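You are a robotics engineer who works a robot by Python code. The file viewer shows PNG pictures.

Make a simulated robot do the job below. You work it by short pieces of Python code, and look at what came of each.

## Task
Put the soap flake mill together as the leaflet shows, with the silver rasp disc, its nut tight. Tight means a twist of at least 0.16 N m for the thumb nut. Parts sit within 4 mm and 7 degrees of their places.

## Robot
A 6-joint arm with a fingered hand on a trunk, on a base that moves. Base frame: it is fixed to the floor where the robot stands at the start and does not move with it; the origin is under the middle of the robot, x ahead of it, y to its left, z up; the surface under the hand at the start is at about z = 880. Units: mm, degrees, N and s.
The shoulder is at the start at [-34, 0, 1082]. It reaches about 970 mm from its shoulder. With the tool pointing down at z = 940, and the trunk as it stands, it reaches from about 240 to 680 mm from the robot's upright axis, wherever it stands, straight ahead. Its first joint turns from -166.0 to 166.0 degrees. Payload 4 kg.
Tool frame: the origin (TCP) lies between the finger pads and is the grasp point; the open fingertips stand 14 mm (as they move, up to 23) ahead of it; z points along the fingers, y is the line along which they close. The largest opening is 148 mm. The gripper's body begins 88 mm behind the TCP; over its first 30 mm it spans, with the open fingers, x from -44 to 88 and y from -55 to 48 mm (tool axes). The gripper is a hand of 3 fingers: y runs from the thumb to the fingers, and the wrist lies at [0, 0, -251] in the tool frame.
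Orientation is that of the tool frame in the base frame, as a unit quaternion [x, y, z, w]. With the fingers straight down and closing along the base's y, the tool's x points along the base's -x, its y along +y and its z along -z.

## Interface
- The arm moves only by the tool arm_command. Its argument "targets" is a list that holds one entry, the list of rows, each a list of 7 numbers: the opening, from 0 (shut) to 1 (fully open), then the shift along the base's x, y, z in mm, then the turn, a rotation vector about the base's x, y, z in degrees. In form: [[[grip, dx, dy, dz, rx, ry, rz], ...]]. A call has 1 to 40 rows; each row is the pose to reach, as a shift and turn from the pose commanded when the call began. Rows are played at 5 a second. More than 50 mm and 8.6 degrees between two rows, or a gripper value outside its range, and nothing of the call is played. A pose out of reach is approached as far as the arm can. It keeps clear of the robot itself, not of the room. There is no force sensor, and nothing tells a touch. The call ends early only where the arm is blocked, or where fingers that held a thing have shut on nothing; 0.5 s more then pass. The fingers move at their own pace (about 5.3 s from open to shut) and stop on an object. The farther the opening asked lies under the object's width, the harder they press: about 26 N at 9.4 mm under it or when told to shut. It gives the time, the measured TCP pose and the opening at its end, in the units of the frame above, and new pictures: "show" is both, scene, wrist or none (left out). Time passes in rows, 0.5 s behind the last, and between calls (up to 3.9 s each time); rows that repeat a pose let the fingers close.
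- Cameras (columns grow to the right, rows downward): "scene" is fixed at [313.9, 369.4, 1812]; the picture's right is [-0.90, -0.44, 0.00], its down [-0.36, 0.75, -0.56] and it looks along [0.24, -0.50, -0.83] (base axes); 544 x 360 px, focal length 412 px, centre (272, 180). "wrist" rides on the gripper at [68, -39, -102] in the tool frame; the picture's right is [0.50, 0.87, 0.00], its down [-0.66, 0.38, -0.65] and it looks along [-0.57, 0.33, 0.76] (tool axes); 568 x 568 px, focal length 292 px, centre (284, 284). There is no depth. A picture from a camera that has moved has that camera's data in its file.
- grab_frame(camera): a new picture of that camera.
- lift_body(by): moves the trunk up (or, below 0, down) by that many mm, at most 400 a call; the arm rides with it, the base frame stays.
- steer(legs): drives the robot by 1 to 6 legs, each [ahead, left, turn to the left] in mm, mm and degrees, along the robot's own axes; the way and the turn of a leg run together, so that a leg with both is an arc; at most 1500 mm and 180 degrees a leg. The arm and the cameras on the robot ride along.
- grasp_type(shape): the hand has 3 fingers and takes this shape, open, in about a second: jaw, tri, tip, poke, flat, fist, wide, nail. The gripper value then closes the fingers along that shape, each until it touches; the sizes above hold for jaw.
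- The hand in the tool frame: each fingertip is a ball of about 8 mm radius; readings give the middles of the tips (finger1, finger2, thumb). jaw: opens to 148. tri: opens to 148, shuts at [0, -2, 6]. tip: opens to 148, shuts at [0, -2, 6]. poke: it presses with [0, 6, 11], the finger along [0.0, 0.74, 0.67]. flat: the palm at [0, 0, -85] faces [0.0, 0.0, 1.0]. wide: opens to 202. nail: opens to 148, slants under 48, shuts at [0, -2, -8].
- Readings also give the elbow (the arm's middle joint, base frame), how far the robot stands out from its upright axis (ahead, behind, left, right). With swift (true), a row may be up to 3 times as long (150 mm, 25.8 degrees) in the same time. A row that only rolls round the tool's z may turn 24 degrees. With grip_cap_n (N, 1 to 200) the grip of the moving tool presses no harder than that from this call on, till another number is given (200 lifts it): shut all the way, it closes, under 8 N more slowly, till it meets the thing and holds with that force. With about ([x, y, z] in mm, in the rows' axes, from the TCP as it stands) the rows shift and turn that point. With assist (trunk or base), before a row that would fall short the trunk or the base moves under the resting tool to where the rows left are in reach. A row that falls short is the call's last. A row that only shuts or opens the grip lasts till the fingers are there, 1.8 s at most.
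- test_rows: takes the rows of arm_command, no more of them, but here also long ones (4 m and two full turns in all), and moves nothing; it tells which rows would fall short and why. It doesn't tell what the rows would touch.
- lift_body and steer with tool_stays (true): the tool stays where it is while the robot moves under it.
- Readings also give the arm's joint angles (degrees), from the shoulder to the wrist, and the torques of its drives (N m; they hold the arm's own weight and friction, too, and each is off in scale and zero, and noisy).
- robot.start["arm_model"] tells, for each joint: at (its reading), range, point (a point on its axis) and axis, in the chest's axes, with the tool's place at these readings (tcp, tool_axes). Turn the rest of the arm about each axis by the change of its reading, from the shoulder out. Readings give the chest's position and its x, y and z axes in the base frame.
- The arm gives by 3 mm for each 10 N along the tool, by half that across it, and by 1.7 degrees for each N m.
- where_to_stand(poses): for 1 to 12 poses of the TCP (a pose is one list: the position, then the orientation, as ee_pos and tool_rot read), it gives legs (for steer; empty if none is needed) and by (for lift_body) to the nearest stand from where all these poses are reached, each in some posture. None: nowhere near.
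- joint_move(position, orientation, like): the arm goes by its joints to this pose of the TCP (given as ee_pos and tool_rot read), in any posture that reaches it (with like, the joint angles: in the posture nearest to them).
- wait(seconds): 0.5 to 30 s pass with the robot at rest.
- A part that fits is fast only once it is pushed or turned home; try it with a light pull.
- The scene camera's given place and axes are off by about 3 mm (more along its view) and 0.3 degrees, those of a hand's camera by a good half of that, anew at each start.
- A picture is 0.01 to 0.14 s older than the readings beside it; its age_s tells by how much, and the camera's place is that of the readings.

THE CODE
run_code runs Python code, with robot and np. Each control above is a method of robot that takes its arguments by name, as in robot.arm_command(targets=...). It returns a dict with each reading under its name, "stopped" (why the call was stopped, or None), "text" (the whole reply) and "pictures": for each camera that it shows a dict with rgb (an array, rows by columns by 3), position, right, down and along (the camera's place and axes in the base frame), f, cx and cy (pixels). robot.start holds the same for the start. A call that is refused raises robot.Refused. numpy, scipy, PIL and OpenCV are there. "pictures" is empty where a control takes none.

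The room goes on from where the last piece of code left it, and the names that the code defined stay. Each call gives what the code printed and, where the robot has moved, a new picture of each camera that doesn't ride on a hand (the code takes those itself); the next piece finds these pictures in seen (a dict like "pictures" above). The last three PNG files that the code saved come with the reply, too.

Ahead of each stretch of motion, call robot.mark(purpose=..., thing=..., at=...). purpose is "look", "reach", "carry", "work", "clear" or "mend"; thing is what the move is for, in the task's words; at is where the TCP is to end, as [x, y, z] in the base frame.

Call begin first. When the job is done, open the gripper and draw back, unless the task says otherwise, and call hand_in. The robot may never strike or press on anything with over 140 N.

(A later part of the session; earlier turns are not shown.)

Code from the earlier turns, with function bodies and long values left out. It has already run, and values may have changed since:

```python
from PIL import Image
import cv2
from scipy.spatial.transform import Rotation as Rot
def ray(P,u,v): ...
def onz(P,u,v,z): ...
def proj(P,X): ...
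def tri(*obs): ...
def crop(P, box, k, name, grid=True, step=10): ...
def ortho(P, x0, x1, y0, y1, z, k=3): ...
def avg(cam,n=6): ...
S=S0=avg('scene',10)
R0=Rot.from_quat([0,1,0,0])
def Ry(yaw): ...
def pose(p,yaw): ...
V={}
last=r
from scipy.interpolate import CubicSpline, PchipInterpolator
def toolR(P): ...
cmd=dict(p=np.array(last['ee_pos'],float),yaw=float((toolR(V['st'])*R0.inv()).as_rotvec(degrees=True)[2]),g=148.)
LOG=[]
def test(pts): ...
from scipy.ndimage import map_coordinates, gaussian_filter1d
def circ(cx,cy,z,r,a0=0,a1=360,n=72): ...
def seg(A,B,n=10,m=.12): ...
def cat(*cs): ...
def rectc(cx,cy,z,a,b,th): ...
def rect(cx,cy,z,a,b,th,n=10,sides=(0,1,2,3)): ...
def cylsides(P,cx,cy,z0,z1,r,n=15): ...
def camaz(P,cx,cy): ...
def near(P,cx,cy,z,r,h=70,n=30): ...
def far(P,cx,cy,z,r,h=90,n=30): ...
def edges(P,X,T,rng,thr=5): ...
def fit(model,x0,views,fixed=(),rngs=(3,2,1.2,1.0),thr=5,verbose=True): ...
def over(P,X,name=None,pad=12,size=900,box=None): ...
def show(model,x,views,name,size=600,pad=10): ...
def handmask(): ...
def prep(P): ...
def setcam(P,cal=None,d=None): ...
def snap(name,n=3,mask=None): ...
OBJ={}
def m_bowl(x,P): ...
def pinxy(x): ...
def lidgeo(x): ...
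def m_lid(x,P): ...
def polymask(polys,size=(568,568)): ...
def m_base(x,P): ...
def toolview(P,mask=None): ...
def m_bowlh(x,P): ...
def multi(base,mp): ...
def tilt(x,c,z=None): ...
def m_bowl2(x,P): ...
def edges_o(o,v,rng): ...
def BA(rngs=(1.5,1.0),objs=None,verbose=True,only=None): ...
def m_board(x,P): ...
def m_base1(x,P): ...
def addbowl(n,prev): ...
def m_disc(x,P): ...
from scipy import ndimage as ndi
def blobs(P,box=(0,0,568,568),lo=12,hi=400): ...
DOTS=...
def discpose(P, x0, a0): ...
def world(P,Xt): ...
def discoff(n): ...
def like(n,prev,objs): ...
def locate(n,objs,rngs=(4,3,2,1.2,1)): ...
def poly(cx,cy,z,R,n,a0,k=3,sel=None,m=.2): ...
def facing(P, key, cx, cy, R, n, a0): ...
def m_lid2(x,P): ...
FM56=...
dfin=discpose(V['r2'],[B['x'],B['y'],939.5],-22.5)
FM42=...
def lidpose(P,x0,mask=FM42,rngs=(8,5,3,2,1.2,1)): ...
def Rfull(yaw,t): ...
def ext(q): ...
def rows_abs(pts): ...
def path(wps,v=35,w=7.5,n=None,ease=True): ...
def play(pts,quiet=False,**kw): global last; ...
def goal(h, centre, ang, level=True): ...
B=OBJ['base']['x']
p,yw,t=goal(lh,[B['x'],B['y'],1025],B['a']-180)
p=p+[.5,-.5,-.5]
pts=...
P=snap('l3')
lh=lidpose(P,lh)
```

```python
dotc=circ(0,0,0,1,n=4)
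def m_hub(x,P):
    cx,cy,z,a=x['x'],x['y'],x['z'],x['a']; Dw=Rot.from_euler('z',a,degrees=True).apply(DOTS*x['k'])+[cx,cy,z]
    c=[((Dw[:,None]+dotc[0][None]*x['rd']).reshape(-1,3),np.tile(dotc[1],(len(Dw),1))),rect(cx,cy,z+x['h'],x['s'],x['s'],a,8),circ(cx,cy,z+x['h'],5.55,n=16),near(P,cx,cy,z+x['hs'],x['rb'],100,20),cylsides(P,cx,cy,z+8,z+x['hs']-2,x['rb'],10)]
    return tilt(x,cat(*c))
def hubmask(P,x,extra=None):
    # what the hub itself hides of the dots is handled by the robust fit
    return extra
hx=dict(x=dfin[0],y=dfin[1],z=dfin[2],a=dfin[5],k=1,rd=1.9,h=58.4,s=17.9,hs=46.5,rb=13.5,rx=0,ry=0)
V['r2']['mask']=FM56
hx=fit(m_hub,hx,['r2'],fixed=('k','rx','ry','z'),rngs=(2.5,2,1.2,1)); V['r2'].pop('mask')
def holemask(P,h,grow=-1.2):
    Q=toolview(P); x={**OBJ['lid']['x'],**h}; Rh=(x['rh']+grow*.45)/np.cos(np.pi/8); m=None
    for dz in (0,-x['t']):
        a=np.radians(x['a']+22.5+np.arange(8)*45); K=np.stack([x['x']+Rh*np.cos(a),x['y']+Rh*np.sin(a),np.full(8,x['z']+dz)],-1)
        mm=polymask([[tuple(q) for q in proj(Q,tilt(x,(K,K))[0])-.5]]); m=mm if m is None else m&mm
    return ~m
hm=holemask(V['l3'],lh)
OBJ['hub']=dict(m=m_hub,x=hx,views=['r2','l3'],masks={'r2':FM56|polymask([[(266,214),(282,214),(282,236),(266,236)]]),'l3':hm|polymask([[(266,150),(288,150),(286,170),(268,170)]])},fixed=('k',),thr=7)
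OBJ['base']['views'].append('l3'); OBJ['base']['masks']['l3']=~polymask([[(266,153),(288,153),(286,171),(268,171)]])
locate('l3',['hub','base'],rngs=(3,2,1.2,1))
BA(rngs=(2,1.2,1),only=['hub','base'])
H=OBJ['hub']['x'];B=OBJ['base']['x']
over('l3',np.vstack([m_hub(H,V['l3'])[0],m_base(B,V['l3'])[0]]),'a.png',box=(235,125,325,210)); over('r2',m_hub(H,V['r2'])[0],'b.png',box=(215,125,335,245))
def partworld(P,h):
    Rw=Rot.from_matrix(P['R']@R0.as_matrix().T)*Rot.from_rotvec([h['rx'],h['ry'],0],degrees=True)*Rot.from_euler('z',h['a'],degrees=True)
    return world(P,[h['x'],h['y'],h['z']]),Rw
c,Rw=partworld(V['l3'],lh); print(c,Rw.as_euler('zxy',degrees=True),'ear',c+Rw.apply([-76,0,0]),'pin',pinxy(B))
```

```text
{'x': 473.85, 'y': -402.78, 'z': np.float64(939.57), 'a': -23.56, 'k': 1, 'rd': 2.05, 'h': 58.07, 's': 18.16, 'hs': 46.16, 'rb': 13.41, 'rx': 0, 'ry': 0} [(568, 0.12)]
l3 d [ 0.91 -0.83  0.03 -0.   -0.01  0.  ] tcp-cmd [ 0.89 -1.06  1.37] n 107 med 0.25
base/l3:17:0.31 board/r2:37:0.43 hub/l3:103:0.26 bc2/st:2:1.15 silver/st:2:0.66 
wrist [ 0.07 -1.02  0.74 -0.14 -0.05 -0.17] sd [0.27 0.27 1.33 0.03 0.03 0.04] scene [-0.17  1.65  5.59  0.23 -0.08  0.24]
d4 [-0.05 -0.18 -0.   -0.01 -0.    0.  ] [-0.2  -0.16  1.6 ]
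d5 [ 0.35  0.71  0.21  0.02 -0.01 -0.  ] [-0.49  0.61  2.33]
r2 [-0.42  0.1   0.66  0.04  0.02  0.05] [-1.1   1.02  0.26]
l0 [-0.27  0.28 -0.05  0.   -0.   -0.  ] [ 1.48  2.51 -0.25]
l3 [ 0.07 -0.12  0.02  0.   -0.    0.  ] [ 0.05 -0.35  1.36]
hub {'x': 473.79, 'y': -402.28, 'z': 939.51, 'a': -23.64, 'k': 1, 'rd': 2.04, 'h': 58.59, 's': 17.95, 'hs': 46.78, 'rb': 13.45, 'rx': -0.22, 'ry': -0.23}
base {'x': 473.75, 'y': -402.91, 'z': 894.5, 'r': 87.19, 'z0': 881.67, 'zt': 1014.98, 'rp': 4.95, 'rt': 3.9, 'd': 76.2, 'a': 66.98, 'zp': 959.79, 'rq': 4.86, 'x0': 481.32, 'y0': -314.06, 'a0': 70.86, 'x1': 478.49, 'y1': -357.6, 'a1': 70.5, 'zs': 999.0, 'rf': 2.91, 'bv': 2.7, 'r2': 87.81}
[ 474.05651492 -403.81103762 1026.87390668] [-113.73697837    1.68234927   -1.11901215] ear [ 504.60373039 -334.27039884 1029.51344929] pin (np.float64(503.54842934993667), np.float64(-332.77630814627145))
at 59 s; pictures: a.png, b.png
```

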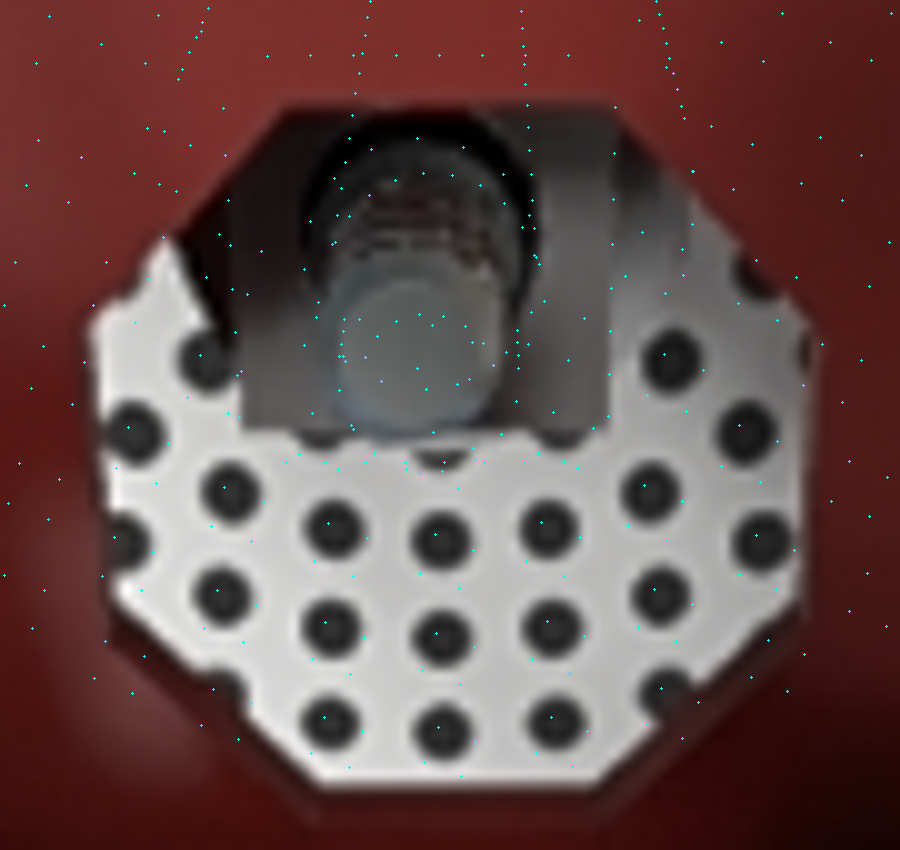

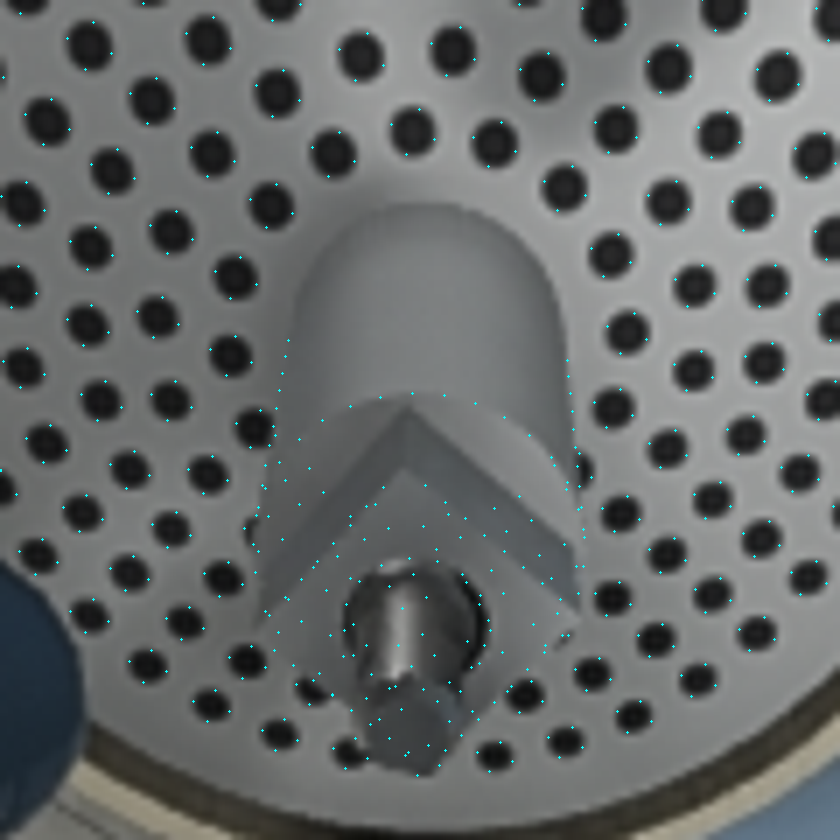

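```python
def score(n,objs):
    P=V[n]; tot=0
    if '_g' not in P:
        f=ndi.gaussian_filter(P['rgb'].astype(float),(.7,.7,0)); P['_g']=(np.gradient(f,axis=1),np.gradient(f,axis=0))
    for o in objs:
        X,T=OBJ[o]['m'](OBJ[o]['x'],P); uv=proj(P,X); t=proj(P,X+T*.1)-uv; t/=np.linalg.norm(t,axis=1)[:,None]+1e-9
        ok=(uv>2).all(1)&(uv<565).all(1); m=OBJ[o].get('masks',{}).get(n)
        if m is not None: ok&=~m[np.clip(uv[:,1].astype(int),0,567),np.clip(uv[:,0].astype(int),0,567)]
        uv=uv[ok]-.5;t=t[ok]
        g=np.stack([map_coordinates(P['_g'][0][...,c],[uv[:,1],uv[:,0]],order=1)*t[:,1]-map_coordinates(P['_g'][1][...,c],[uv[:,1],uv[:,0]],order=1)*t[:,0] for c in range(3)],-1)
        tot+=np.sqrt(np.linalg.norm(g,axis=1)).sum()
    return tot
def locate2(n,objs,R=3):
    P=V[n]; P['name']=n; best=(-1,None)
    for dx in np.arange(-R,R+.1,.5):
        for dy in np.arange(-R,R+.1,.5):
            d=np.array([dx,dy,0,0,0,0.]); setcam(P,None,d); s=score(n,objs)
            if s>best[0]: best=(s,d)
    P['d']=best[1]; setcam(P); locate(n,objs,rngs=(1.5,1.2,1))
locate2('l3',['hub','base'])
BA(rngs=(1.5,1.2,1),only=['hub','base'])
H=OBJ['hub']['x'];B=OBJ['base']['x']
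over('l3',np.vstack([m_hub(H,V['l3'])[0],m_base(B,V['l3'])[0]]),'a.png',box=(235,125,325,210))
lh=lidpose(V['l3'],lh)
c,Rw=partworld(V['l3'],lh); print(c,Rw.as_euler('zxy',degrees=True),'ear',c+Rw.apply([-76,0,0]),'pin',pinxy(B))
def lidscene(n,name):
    c,Rw=partworld(V[n],lh); X=np.vstack([circ(0,0,0,63.5,n=48)[0],circ(0,0,0,14.6,n=16)[0],circ(-76,0,0,13.2,90,270,10)[0],circ(-76,0,0,6,n=10)[0]])
    over('s_'+n,np.vstack([c+Rw.apply(X),circ(*pinxy(B),B['zp'],4,n=8)[0]]),name,pad=6)
lidscene('l3','c.png')
```

```text
l3 d [-0.12 -1.47  0.19 -0.01  0.    0.  ] tcp-cmd [-0.14 -1.7   1.53] n 128 med 0.12
base/l3:21:0.36 board/r2:37:0.39 bc2/st:2:1.15 silver/st:2:0.65 
wrist [-0.14 -0.37  0.69 -0.14 -0.04 -0.15] sd [0.27 0.27 1.33 0.03 0.03 0.04] scene [ 0.17  1.84  5.74  0.25 -0.09  0.23]
d4 [-0.04 -0.16 -0.02 -0.01 -0.   -0.  ] [-0.19 -0.13  1.58]
d5 [ 0.35  0.75  0.25  0.02 -0.01 -0.  ] [-0.49  0.65  2.37]
r2 [-0.33  0.08  0.59  0.05  0.05  0.06] [-1.01  0.99  0.2 ]
l0 [-0.48  0.51 -0.08  0.    0.    0.  ] [ 1.27  2.73 -0.28]
l3 [ 0.07 -0.28  0.05 -0.    0.01  0.  ] [ 0.05 -0.52  1.39]
hub {'x': 474.18, 'y': -401.7, 'z': 939.45, 'a': -23.65, 'k': 1, 'rd': 2.05, 'h': 58.29, 's': 18.05, 'hs': 46.27, 'rb': 13.44, 'rx': -0.19, 'ry': -0.02}
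base {'x': 473.95, 'y': -402.33, 'z': 894.63, 'r': 87.14, 'z0': 881.64, 'zt': 1015.18, 'rp': 4.95, 'rt': 3.89, 'd': 76.2, 'a': 66.89, 'zp': 959.9, 'rq': 4.87, 'x0': 481.62, 'y0': -313.51, 'a0': 70.86, 'x1': 478.49, 'y1': -357.6, 'a1': 70.5, 'zs': 999.22, 'rf': 2.93, 'bv': 2.42, 'r2': 87.67}
lid {'x': -30.19, 'y': -19.19, 'z': -14.89, 'a': 30.25, 'rx': 0.68, 'ry': -0.62} 127 0.12
[ 474.70542547 -404.87440713 1026.99119791] [-113.76482492    1.66627307   -1.1318598 ] ear [ 505.28624435 -335.34806852 1029.61831733] pin (np.float64(503.8614746937845), np.float64(-332.24097025887954))
at 59 s; pictures: a.png, b.png, c.png
```

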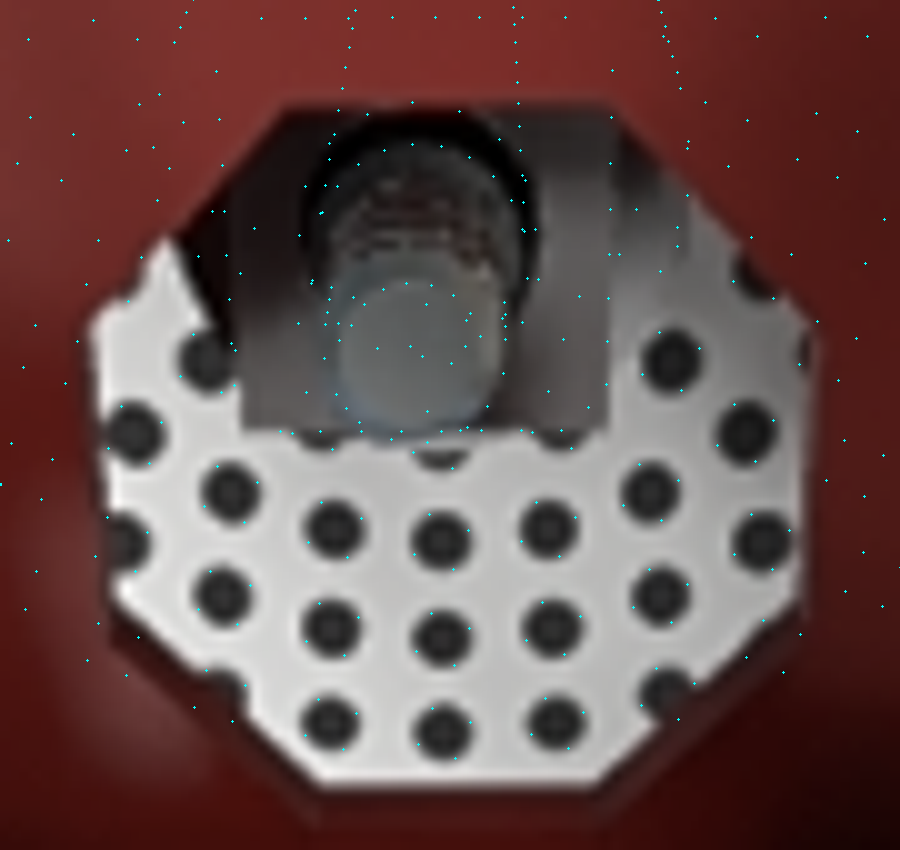

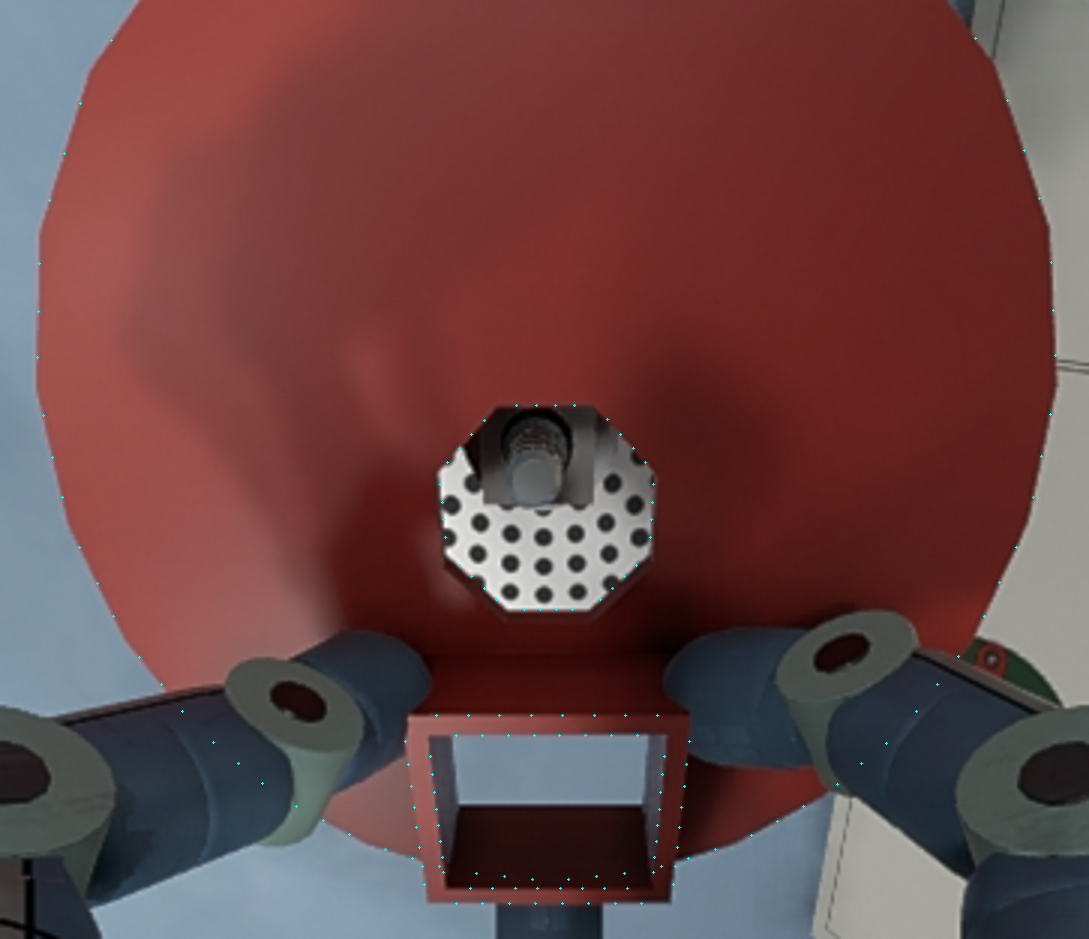

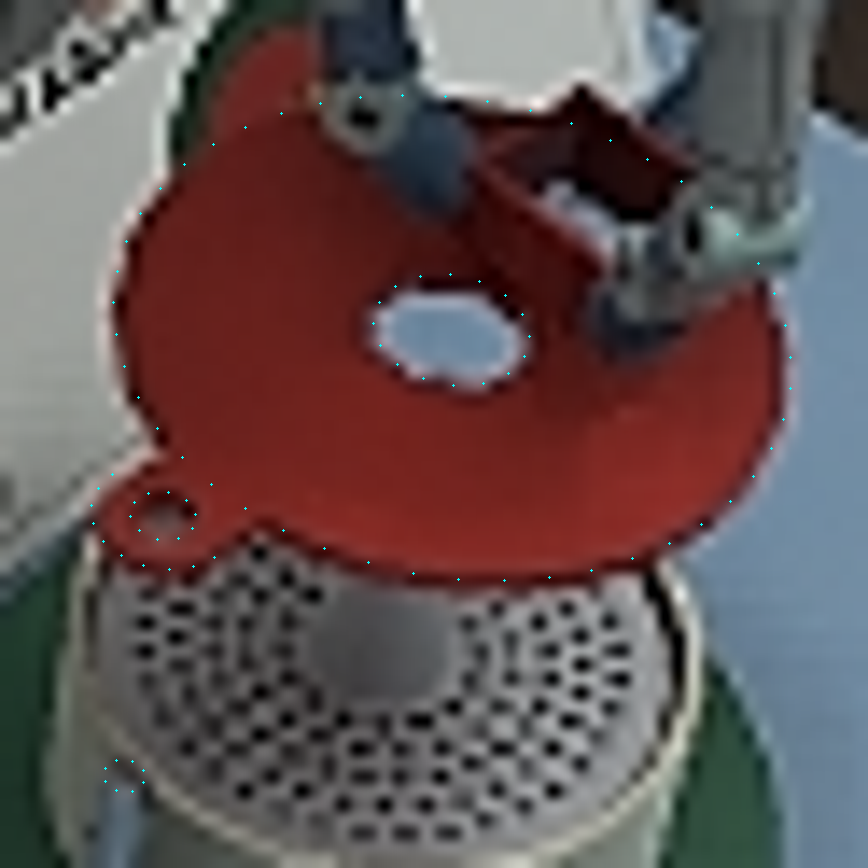

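```python
HC=np.array([474.17,-401.55]); EA=66.83-180
p,yw,t=goal(lh,[*HC,1005],EA); p=p-[-.2,0,1.0]; yw+=.16
play(path([[p[0],p[1],p[2]+10,yw,28,*t],[*p,yw,28,*t]],v=5))
def lidcheck(n):
    global lh
    P=snap(n); lh=lidpose(P,lh); hm=holemask(P,lh); P['name']=n
    pm=polymask([[tuple(q) for q in cv2.convexHull(proj(P,np.vstack([circ(B['x'],B['y'],z,4.8,n=16)[0] for z in (1003,B['zt'])])).astype('f4'))[:,0]]])
    OBJ['hub']['masks'][n]=hm|pm; OBJ['hub']['views'].append(n)
    OBJ['base']['masks'][n]=~pm; OBJ['base']['views'].append(n)
    locate2(n,['hub','base'])
    c,Rw=partworld(P,lh); ear=c+Rw.apply([-76,0,0]); print('lid',c.round(2),Rw.as_euler('zxy',degrees=True).round(2),'hub off',(HC-c[:2]).round(2),'pin off',(np.array(pinxy(B))-ear[:2]).round(2),'ear z',ear[2].round(1))
    over(n,np.vstack([m_hub(H,P)[0],m_base(B,P)[0]]),'a.png',box=(230,120,330,240)); lidscene(n,'c.png'); return HC-c[:2]
off=lidcheck('l4')
```

```text
t 61.2 cmd [ 461.5 -435.2 1018.3] -143.3 [ 0.9 -0.1] err [0.4 0.2 0.4] rot err [ 0.43  0.06 -0.27] grip 42.0
  tips [[24.1, 11.8, 4.4], [-20.4, 10.1, 5.7], [-0.6, -28.0, 5.1]] 
  J [48.0, 41.2, 0.0, 54.6, 7.9, 78.9, -8.6] T [1.57, -22.55, -0.74, -10.45, -0.06, 0.01, -0.28]
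cam-cmd [-1.1  0.4 -0.2] [ 1.08 -0.09 -0.3 ] ee-cmd [0.4 0.2 0.4]
lid {'x': -30.17, 'y': -19.27, 'z': -14.59, 'a': 30.43, 'rx': 0.37, 'ry': 0.15} 126 0.12
l4 d [ 0.77 -0.74  0.22 -0.01  0.01 -0.  ] tcp-cmd [ 0.43 -0.42  0.29] n 104 med 0.2
lid [ 474.8  -401.88 1004.76] [-113.13    0.99   -0.4 ] hub off [-0.63  0.33] pin off [-0.78 -0.25] ear z 1006.2
at 61 s; pictures: scene, b.png, a.png, c.png
```

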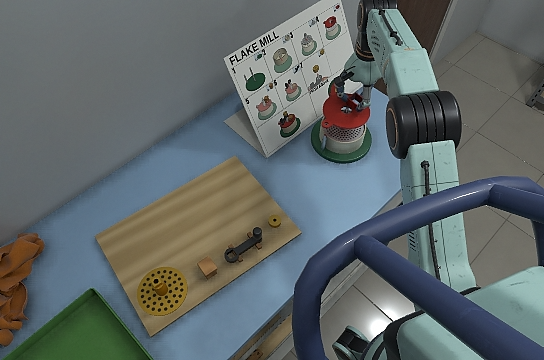

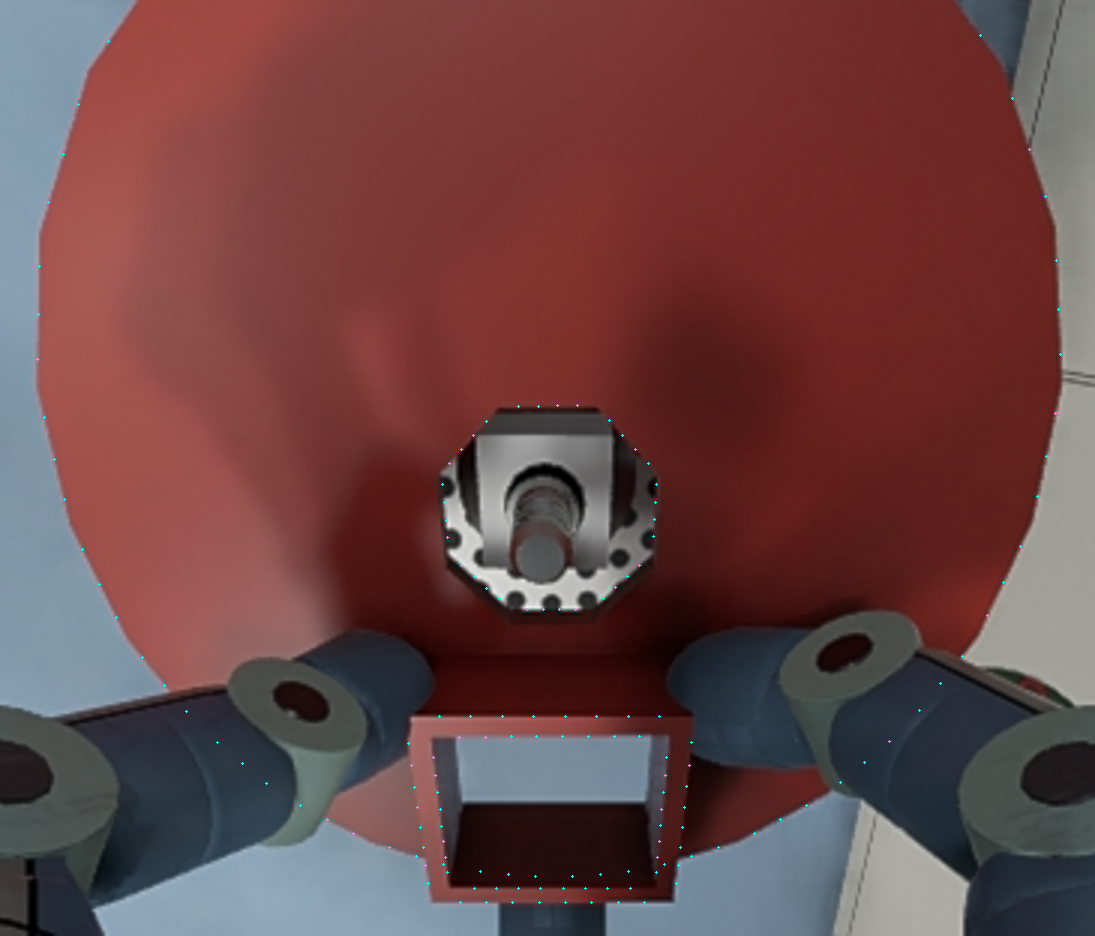

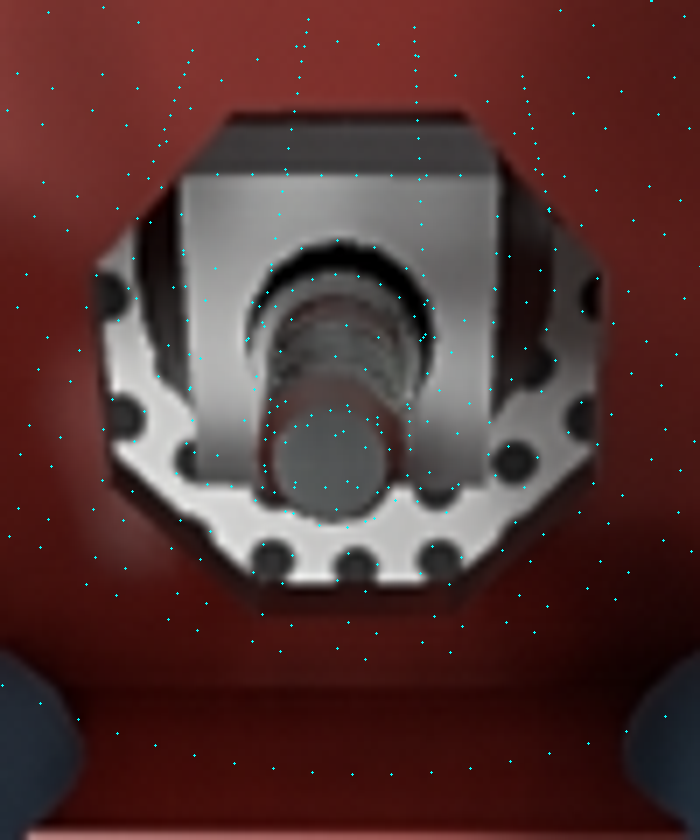

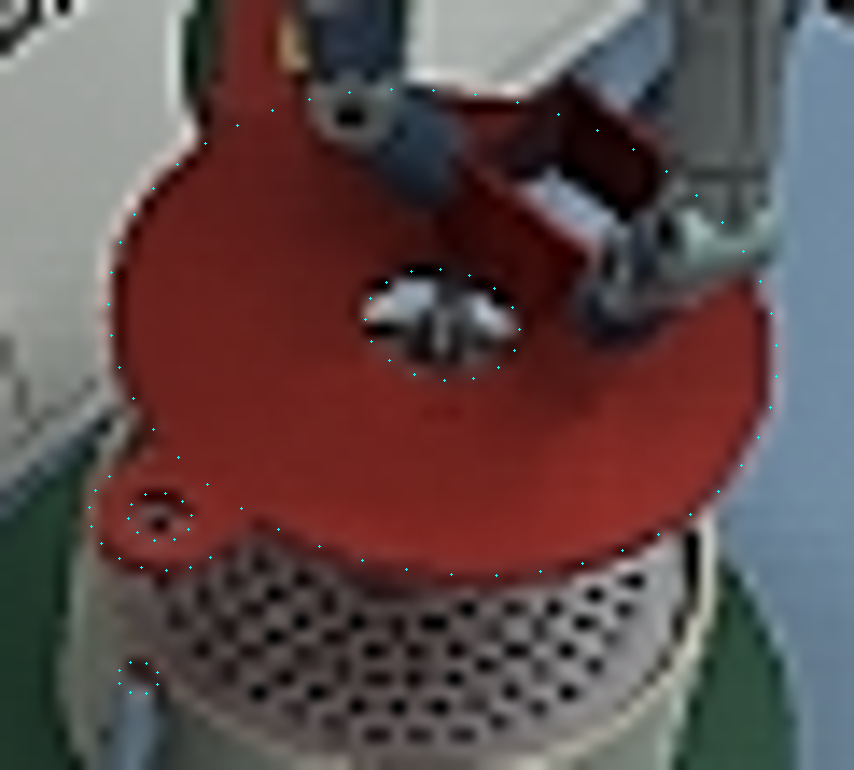

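```python
p,yw,t=goal(lh,[*HC,986],EA,level=False); p=p-[.1,-.1,.6]; yw+=.28
play(path([[p[0],p[1],p[2]+10,yw,28,0,0],[*p,yw,28,0,0]],v=4.5))
off=lidcheck('l5')
```

```text
t 62.9 cmd [ 461.2 -434.9 1000. ] -143.3 [0. 0.] err [-1.6 -0.8  0. ] rot err [-0.04 -0.25 -0.1 ] grip 42.0
  tips [[24.1, 11.8, 4.4], [-20.4, 10.1, 5.7], [-0.6, -28.0, 5.1]] 
  J [47.6, 40.7, 0.0, 58.6, 7.3, 74.4, -8.6] T [1.39, -22.03, -0.74, -10.54, -0.09, -0.01, -0.25]
cam-cmd [-1.6 -0.1  0.4] [-0.18  0.   -0.12] ee-cmd [-1.6 -0.8  0. ]
lid {'x': -30.26, 'y': -19.24, 'z': -14.54, 'a': 30.28, 'rx': 0.28, 'ry': 0.08} 124 0.12
l5 d [ 0.9  -0.37  0.08 -0.   -0.   -0.  ] tcp-cmd [-0.7  -0.83  0.31] n 82 med 0.25
lid [ 473.4  -402.24  985.73] [-113.15   -0.29   -0.36] hub off [0.77 0.69] pin off [0.58 0.12] ear z 985.6
at 63 s; pictures: scene, b.png, a.png, c.png
```

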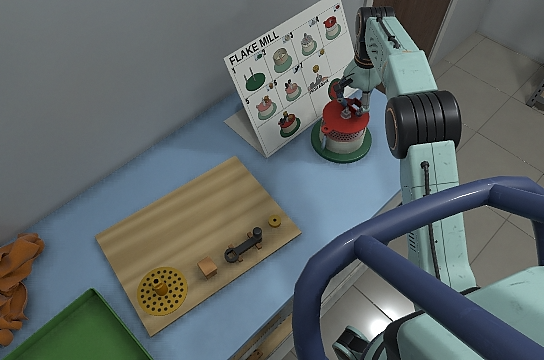

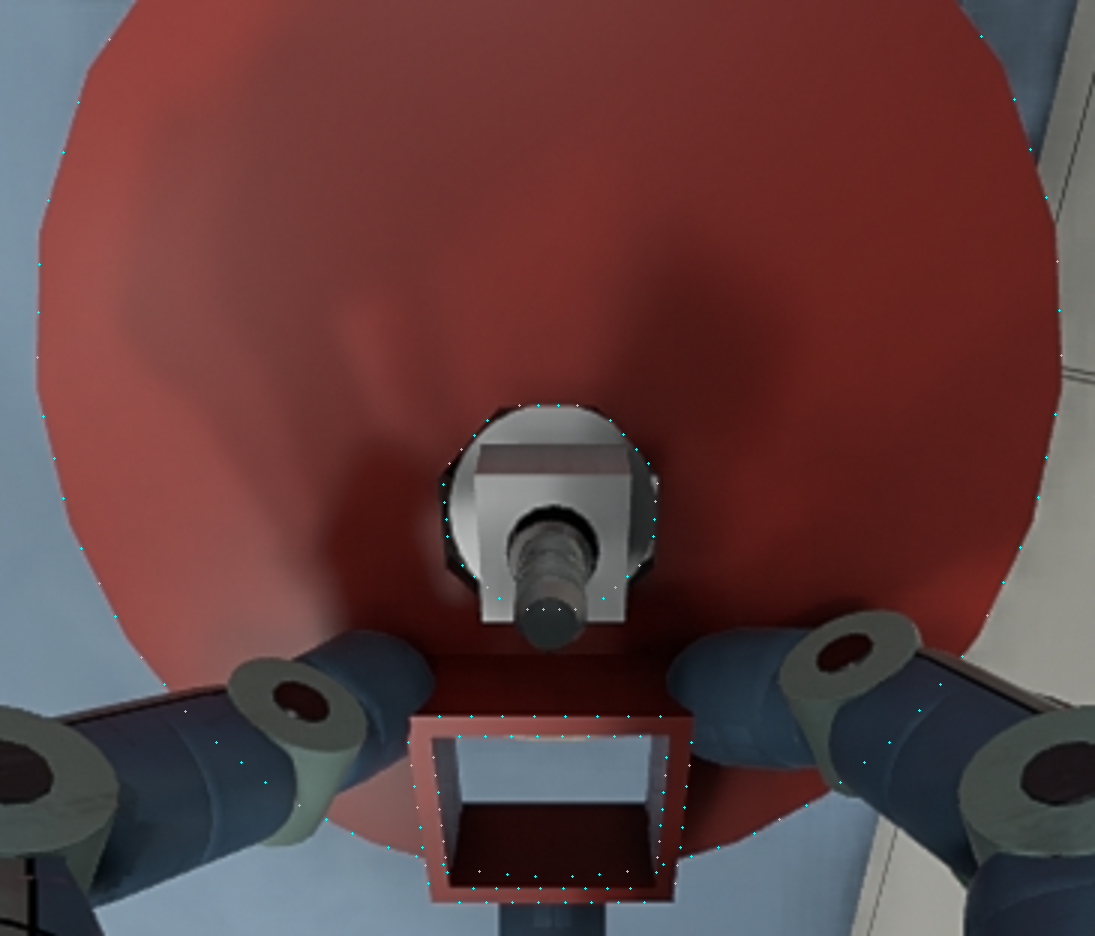

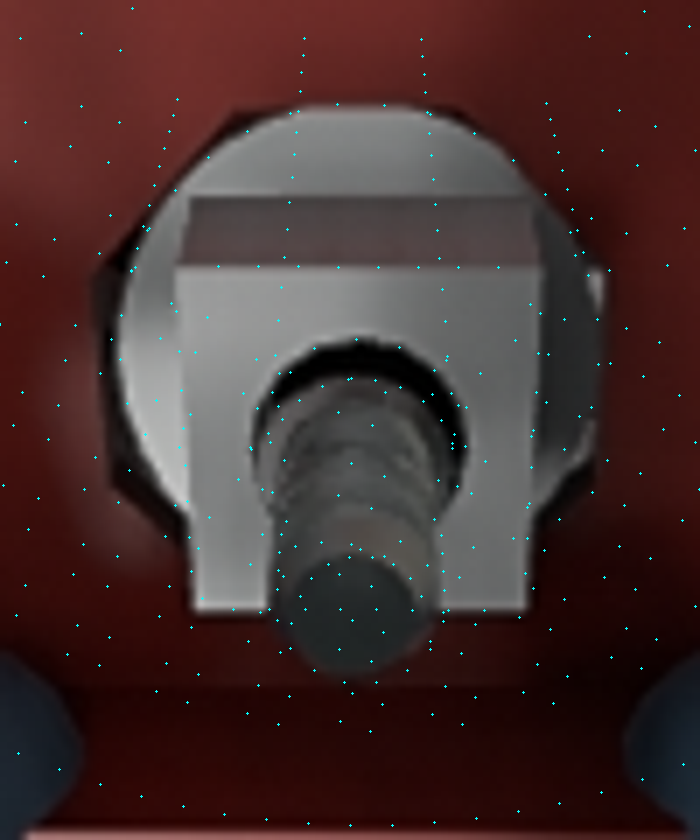

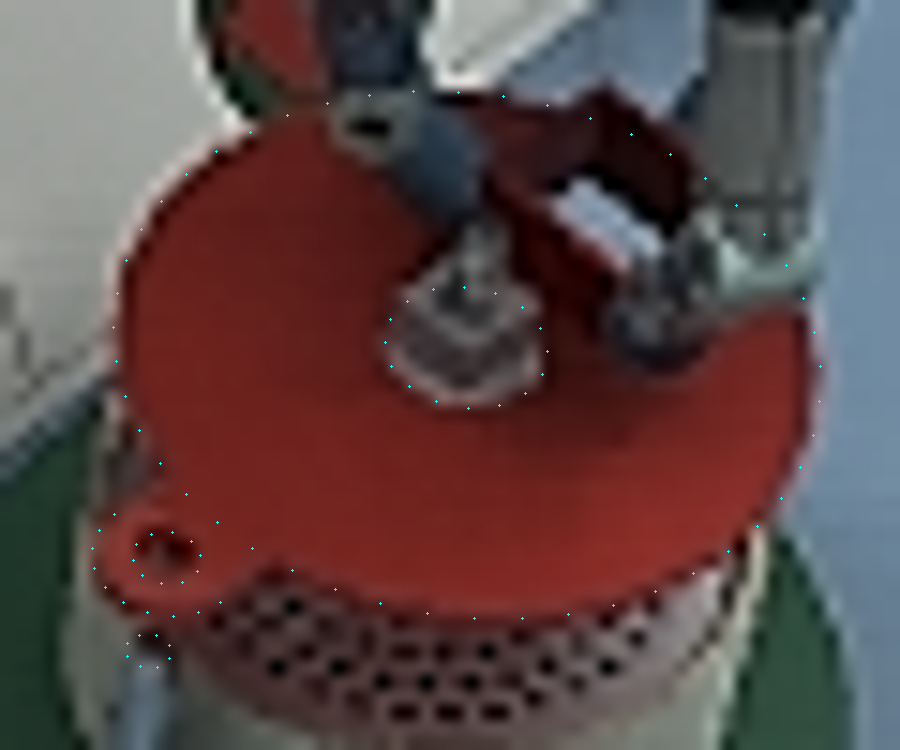

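```python
X,Y=cmd['p'][:2]+[.45,.25]; yw=cmd['yaw']
play([[X,Y,z,yw,28] for z in (998,993,987,982,979,976.5,974)])
P=snap('l6'); lh=lidpose(P,lh,mask=FM42|polymask([[(250,150),(312,150),(312,262),(250,262)]]))
lidscene('l6','c.png'); crop(V['s_l6'],(305,95,380,165),12,'a.png',grid=False)
```

```text
t 64.5 cmd [ 461.7 -434.6  974. ] -143.3 [0. 0.] err [-1.3 -0.3  0.8] rot err [ 0.04 -0.11 -0.1 ] grip 42.0
  tips [[24.1, 11.8, 4.4], [-20.4, 10.1, 5.7], [-0.6, -28.0, 5.1]] 
  J [47.3, 41.7, 0.0, 61.0, 7.5, 71.0, -8.7] T [1.55, -21.33, -0.95, -10.14, 0.14, 0.24, -0.37]
cam-cmd [-1.6  0.8  2.3] [-0.12 -0.17 -0.19] ee-cmd [-1.3 -0.3  0.8]
lid {'x': -30.17, 'y': -19.25, 'z': -13.81, 'a': 30.46, 'rx': -0.35, 'ry': 1.51} 99 0.12
at 65 s; pictures: scene, b.png, c.png, a.png
```

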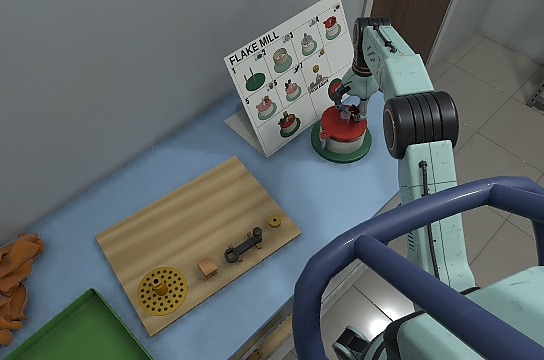

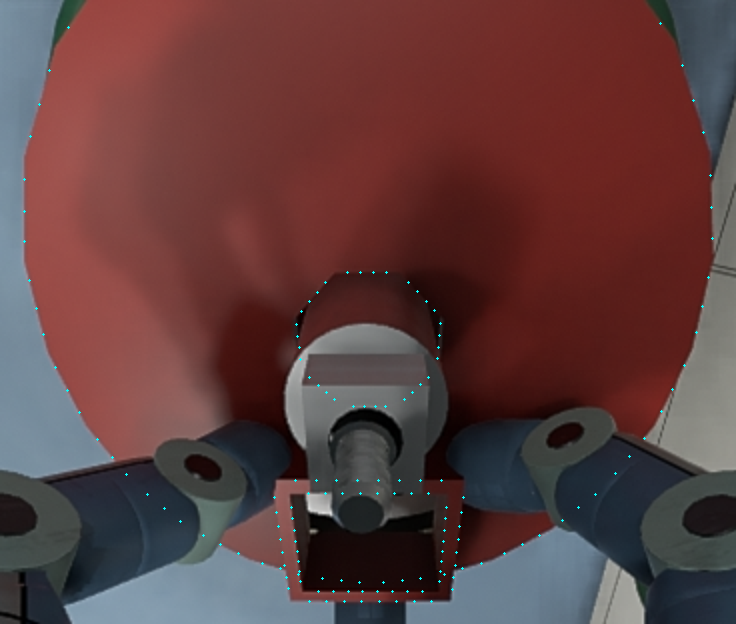

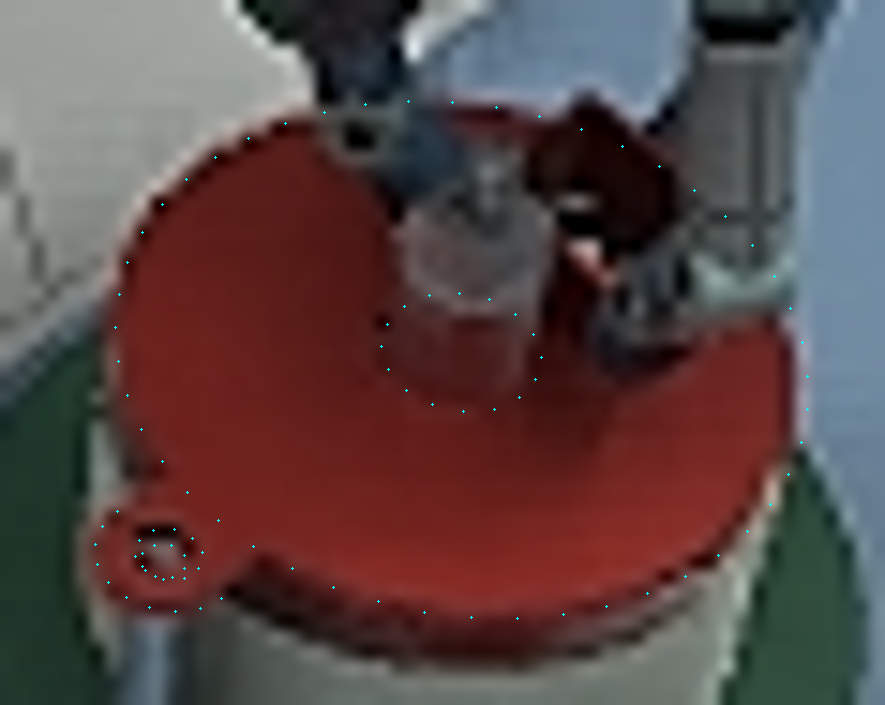

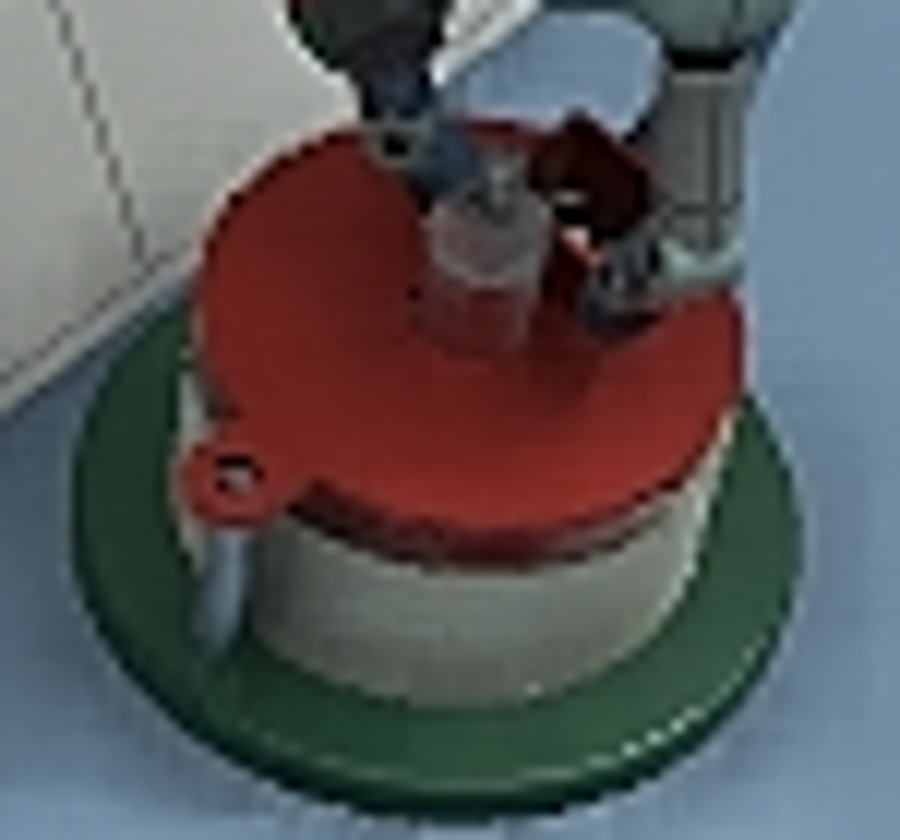

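```python
def hull(P,X,grow=0):
    m=polymask([[tuple(q) for q in cv2.convexHull((proj(P,X)-.5).astype('f4'))[:,0]]],P['rgb'].shape[1::-1])
    return ndi.binary_dilation(m,iterations=grow) if grow else m
def m_top(x,P):
    cx,cy,z,a=x['x'],x['y'],x['z'],x['a']
    return tilt(x,cat(rect(cx,cy,z+x['h'],x['s'],x['s'],a,8),near(P,cx,cy,z+x['h'],5.55,100,12),near(P,cx,cy,z+x['hs'],x['rb'],100,20)))
def m_post(x,P):
    cx,cy=x['x'],x['y']; return cat(cylsides(P,cx,cy,x['zt']-12,x['zt']-2,x['rt'],6),far(P,cx,cy,x['zt']-1.7,x['rt'],80,8),near(P,cx,cy,x['zs'],x['rp'],80,10),circ(cx,cy,x['zt'],x['rf'],n=12))
OBJ2=dict(top=dict(m=m_top,x=H,views=[]),post=dict(m=m_post,x=B,views=[]))
def loc3(n,objs):
    OBJ.update(OBJ2)
    try: locate2(n,objs)
    finally:
        for k in OBJ2: OBJ.pop(k)
P=V['l6']
for ob in (['top'],['post']):
    loc3('l6',ob); c,Rw=partworld(P,lh); ear=c+Rw.apply([-76,0,0]); print('lid',c.round(2),Rw.as_euler('zxy',degrees=True).round(2),'hub off',(HC-c[:2]).round(2),'pin off',(np.array(pinxy(B))-ear[:2]).round(2),'ear z',ear[2].round(1))
over('l6',np.vstack([m_top(H,P)[0],m_post(B,P)[0]]),'a.png')
# ear geometry from earlier pictures, pin geometry from the close ones
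def m_pin(x,P): return cat(cylsides(P,x['x'],x['y'],x['z']-x['L'],x['z']-3,x['r'],14),far(P,x['x'],x['y'],x['z'],x['r']-1.2,40,5))
px,py=pinxy(B)
for vs,Ln in ((['c6'],22),(['d5'],20),(['r1'],35),(['s_c2'],50),(['s_r2'],50),(['c6','d5','r1','s_c2','s_r1'],22)):
    fx=('L',) if len(vs)>1 else (('L','y') if vs[0][0]=='s' else ('L','x'))
    print(vs,end=' '); pin=fit(m_pin,dict(x=px,y=py,z=960.5,r=4.9,L=Ln),vs,fixed=fx,rngs=(1.5,1.2,1),thr=3)
o=Image.new('RGB',(1400,1200))
o.paste(crop(V['c6'],(370,330,415,385),10,None),(0,0)); o.paste(crop(V['d5'],(525,410,568,445),14,None),(500,0)); o.paste(crop(S0,(188,230,208,250),28,None,step=2),(0,600)); o.paste(crop(V['s_l6'],(315,125,337,151),23,None,step=2),(600,600)); o.save('c.png')
print(proj(V['s_l6'],[[px,py,960.5],ear]))
```

```text
l6 d [ 1.39 -0.33 -0.43 -0.    0.   -0.  ] tcp-cmd [-0.04 -0.07  1.1 ] n 61 med 0.2
lid [ 474.44 -401.28  961.29] [-113.02    1.13   -1.14] hub off [-0.27 -0.27] pin off [-0.26 -0.9 ] ear z 963.3
l6 d [ 1.86 -0.73 -0.54 -0.    0.   -0.  ] tcp-cmd [ 0.43 -0.48  0.99] n 42 med 0.23
lid [ 474.91 -401.68  961.18] [-113.02    1.13   -1.14] hub off [-0.74  0.13] pin off [-0.73 -0.49] ear z 963.2
['c6'] {'x': np.float64(503.86), 'y': -332.34, 'z': 960.94, 'r': 4.95, 'L': 22} [(32, 0.12)]
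['d5'] {'x': np.float64(503.86), 'y': -332.29, 'z': 960.68, 'r': 5.02, 'L': 20} [(33, 0.13)]
['r1'] {'x': np.float64(503.86), 'y': -332.15, 'z': 960.2, 'r': 4.97, 'L': 35} [(32, 0.11)]
['s_c2'] {'x': 503.95, 'y': np.float64(-332.24), 'z': 961.89, 'r': 4.48, 'L': 50} [(33, 0.14)]
['s_r2'] {'x': 504.39, 'y': np.float64(-332.24), 'z': 960.83, 'r': 4.85, 'L': 50} [(33, 0.22)]
['c6', 'd5', 'r1', 's_c2', 's_r1'] {'x': 503.87, 'y': -332.25, 'z': 960.81, 'r': 4.97, 'L': 22} [(32, 0.12), (32, 0.2), (33, 0.13), (33, 0.28), (32, 0.25)]
[[324.92617983 135.2768828 ]
 [324.70589313 134.67605953]]
at 65 s; pictures: a.png, c.png
```

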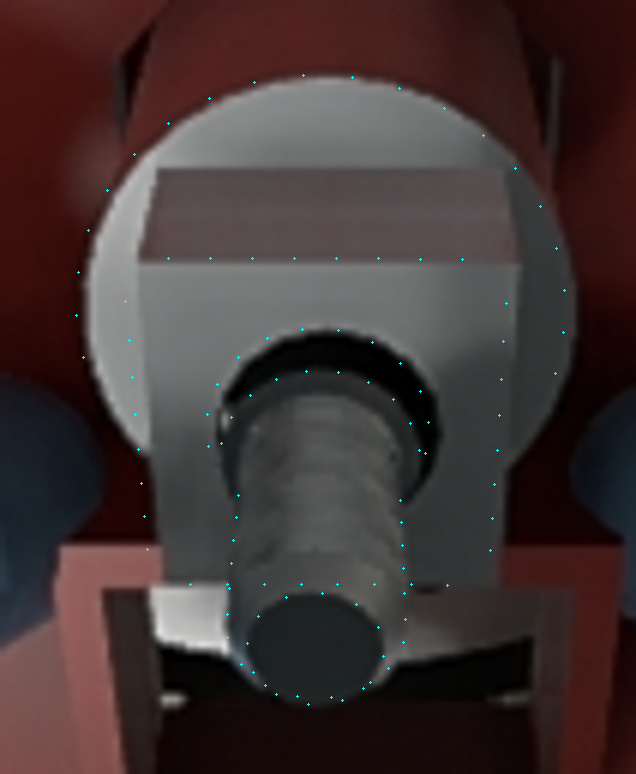

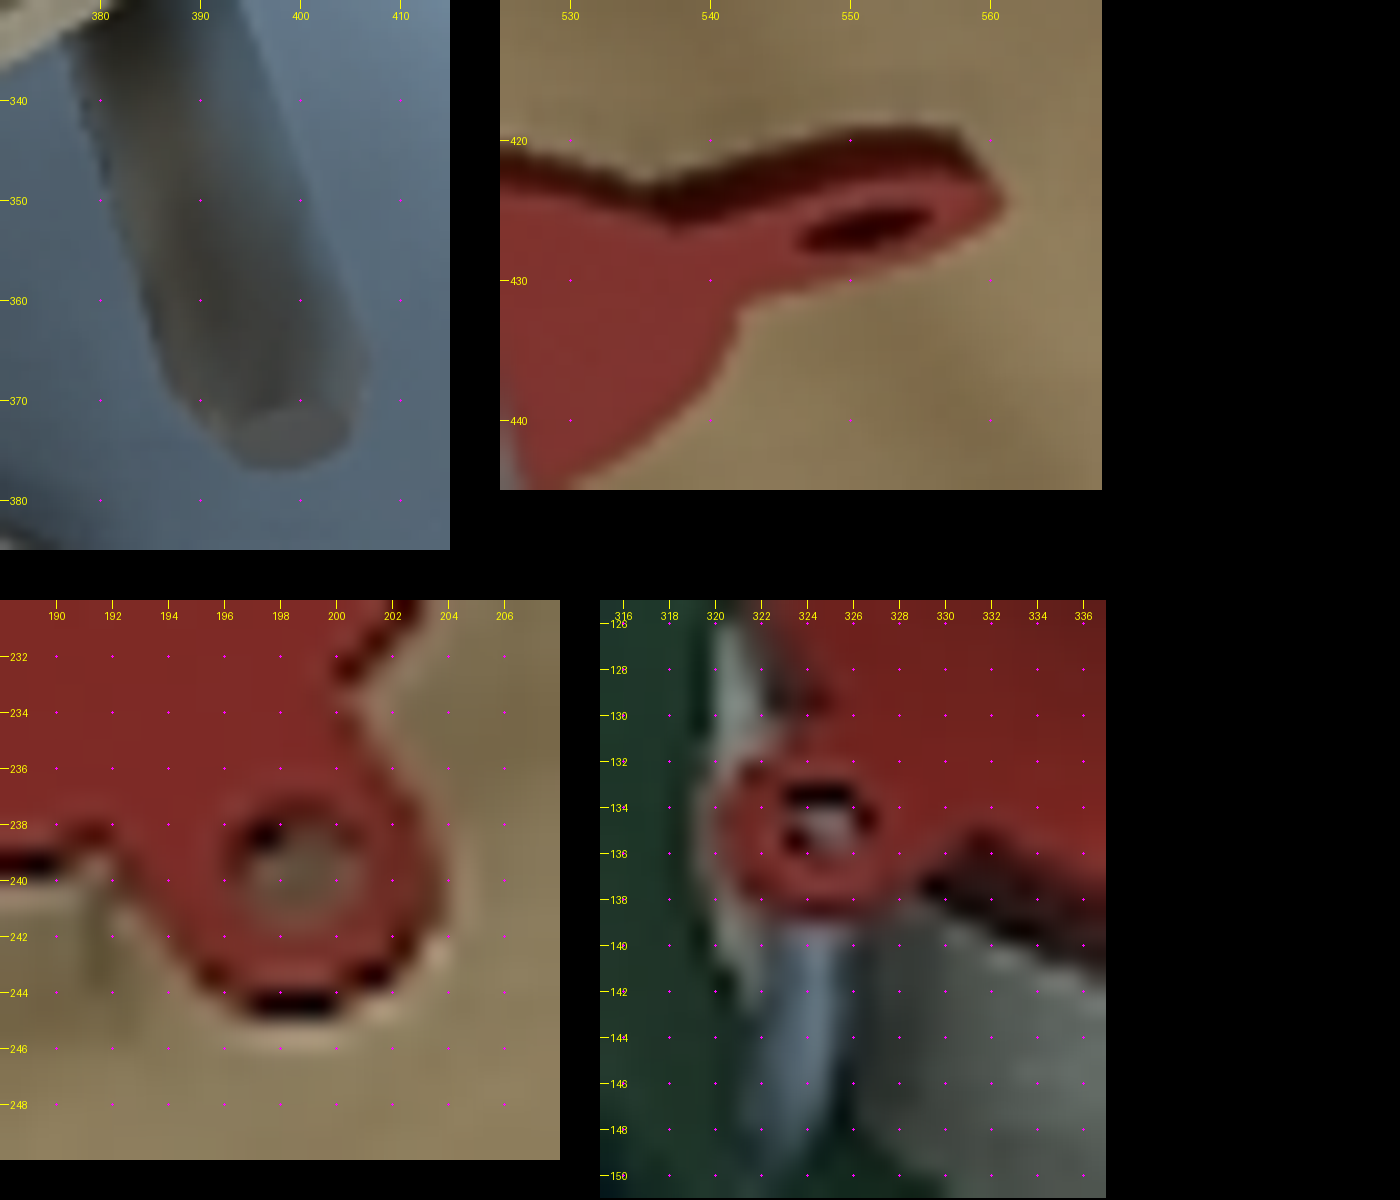

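```python
X,Y=cmd['p'][:2]+[-.7,-.5]
play([[X,Y,z,yw,28] for z in (974.5,974.5,973.5,972,970)])
P=snap('l7'); MH=FM42|polymask([[(248,150),(314,150),(314,275),(248,275)]]); lh=lidpose(P,lh,mask=MH)
if np.hypot(lh['rx'],lh['ry'])<1.3:
    play([[X,Y,z,yw,28] for z in (968,965,962.5,961)])
    P=snap('l8'); lh=lidpose(P,lh,mask=MH)
crop(P,(0,0,568,568),2,'a.png',step=40); crop(avg('scene',3),(305,95,380,165),12,'c.png',grid=False)
```

```text
t 65.8 cmd [ 461.  -435.1  970. ] -143.3 [0. 0.] err [-1.9 -0.1  0.3] rot err [-0.07 -0.14 -0.1 ] grip 42.0
  tips [[24.1, 11.8, 4.4], [-20.4, 10.1, 5.7], [-0.6, -28.0, 5.1]] 
  J [47.3, 41.8, 0.0, 61.4, 7.4, 70.4, -8.8] T [1.46, -22.58, -0.91, -10.16, -0.06, 0.02, -0.25]
cam-cmd [-1.3 -0.2  1.1] [-0.15 -0.06 -0.16] ee-cmd [-1.9 -0.1  0.3]
lid {'x': -30.24, 'y': -19.35, 'z': -14.51, 'a': 30.53, 'rx': 0.3, 'ry': 0.17} 98 0.12
t 66.7 cmd [ 461.  -435.1  961. ] -143.3 [0. 0.] err [-0.2  0.3  1.9] rot err [-0.07 -0.14 -0.1 ] grip 42.0
  tips [[24.1, 11.8, 4.4], [-20.4, 10.1, 5.7], [-0.6, -28.0, 5.1]] 
  J [47.1, 42.4, 0.0, 61.7, 7.4, 69.6, -8.7] T [1.74, -19.39, -0.87, -8.69, -0.15, 0.03, -0.31]
cam-cmd [-1.   0.2  3.3] [-0.13  0.   -0.2 ] ee-cmd [-0.2  0.3  1.9]
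lid {'x': -30.19, 'y': -19.39, 'z': -14.37, 'a': 30.62, 'rx': 0.07, 'ry': 0.3} 100 0.12
at 67 s; pictures: scene, b.png, a.png, c.png
```

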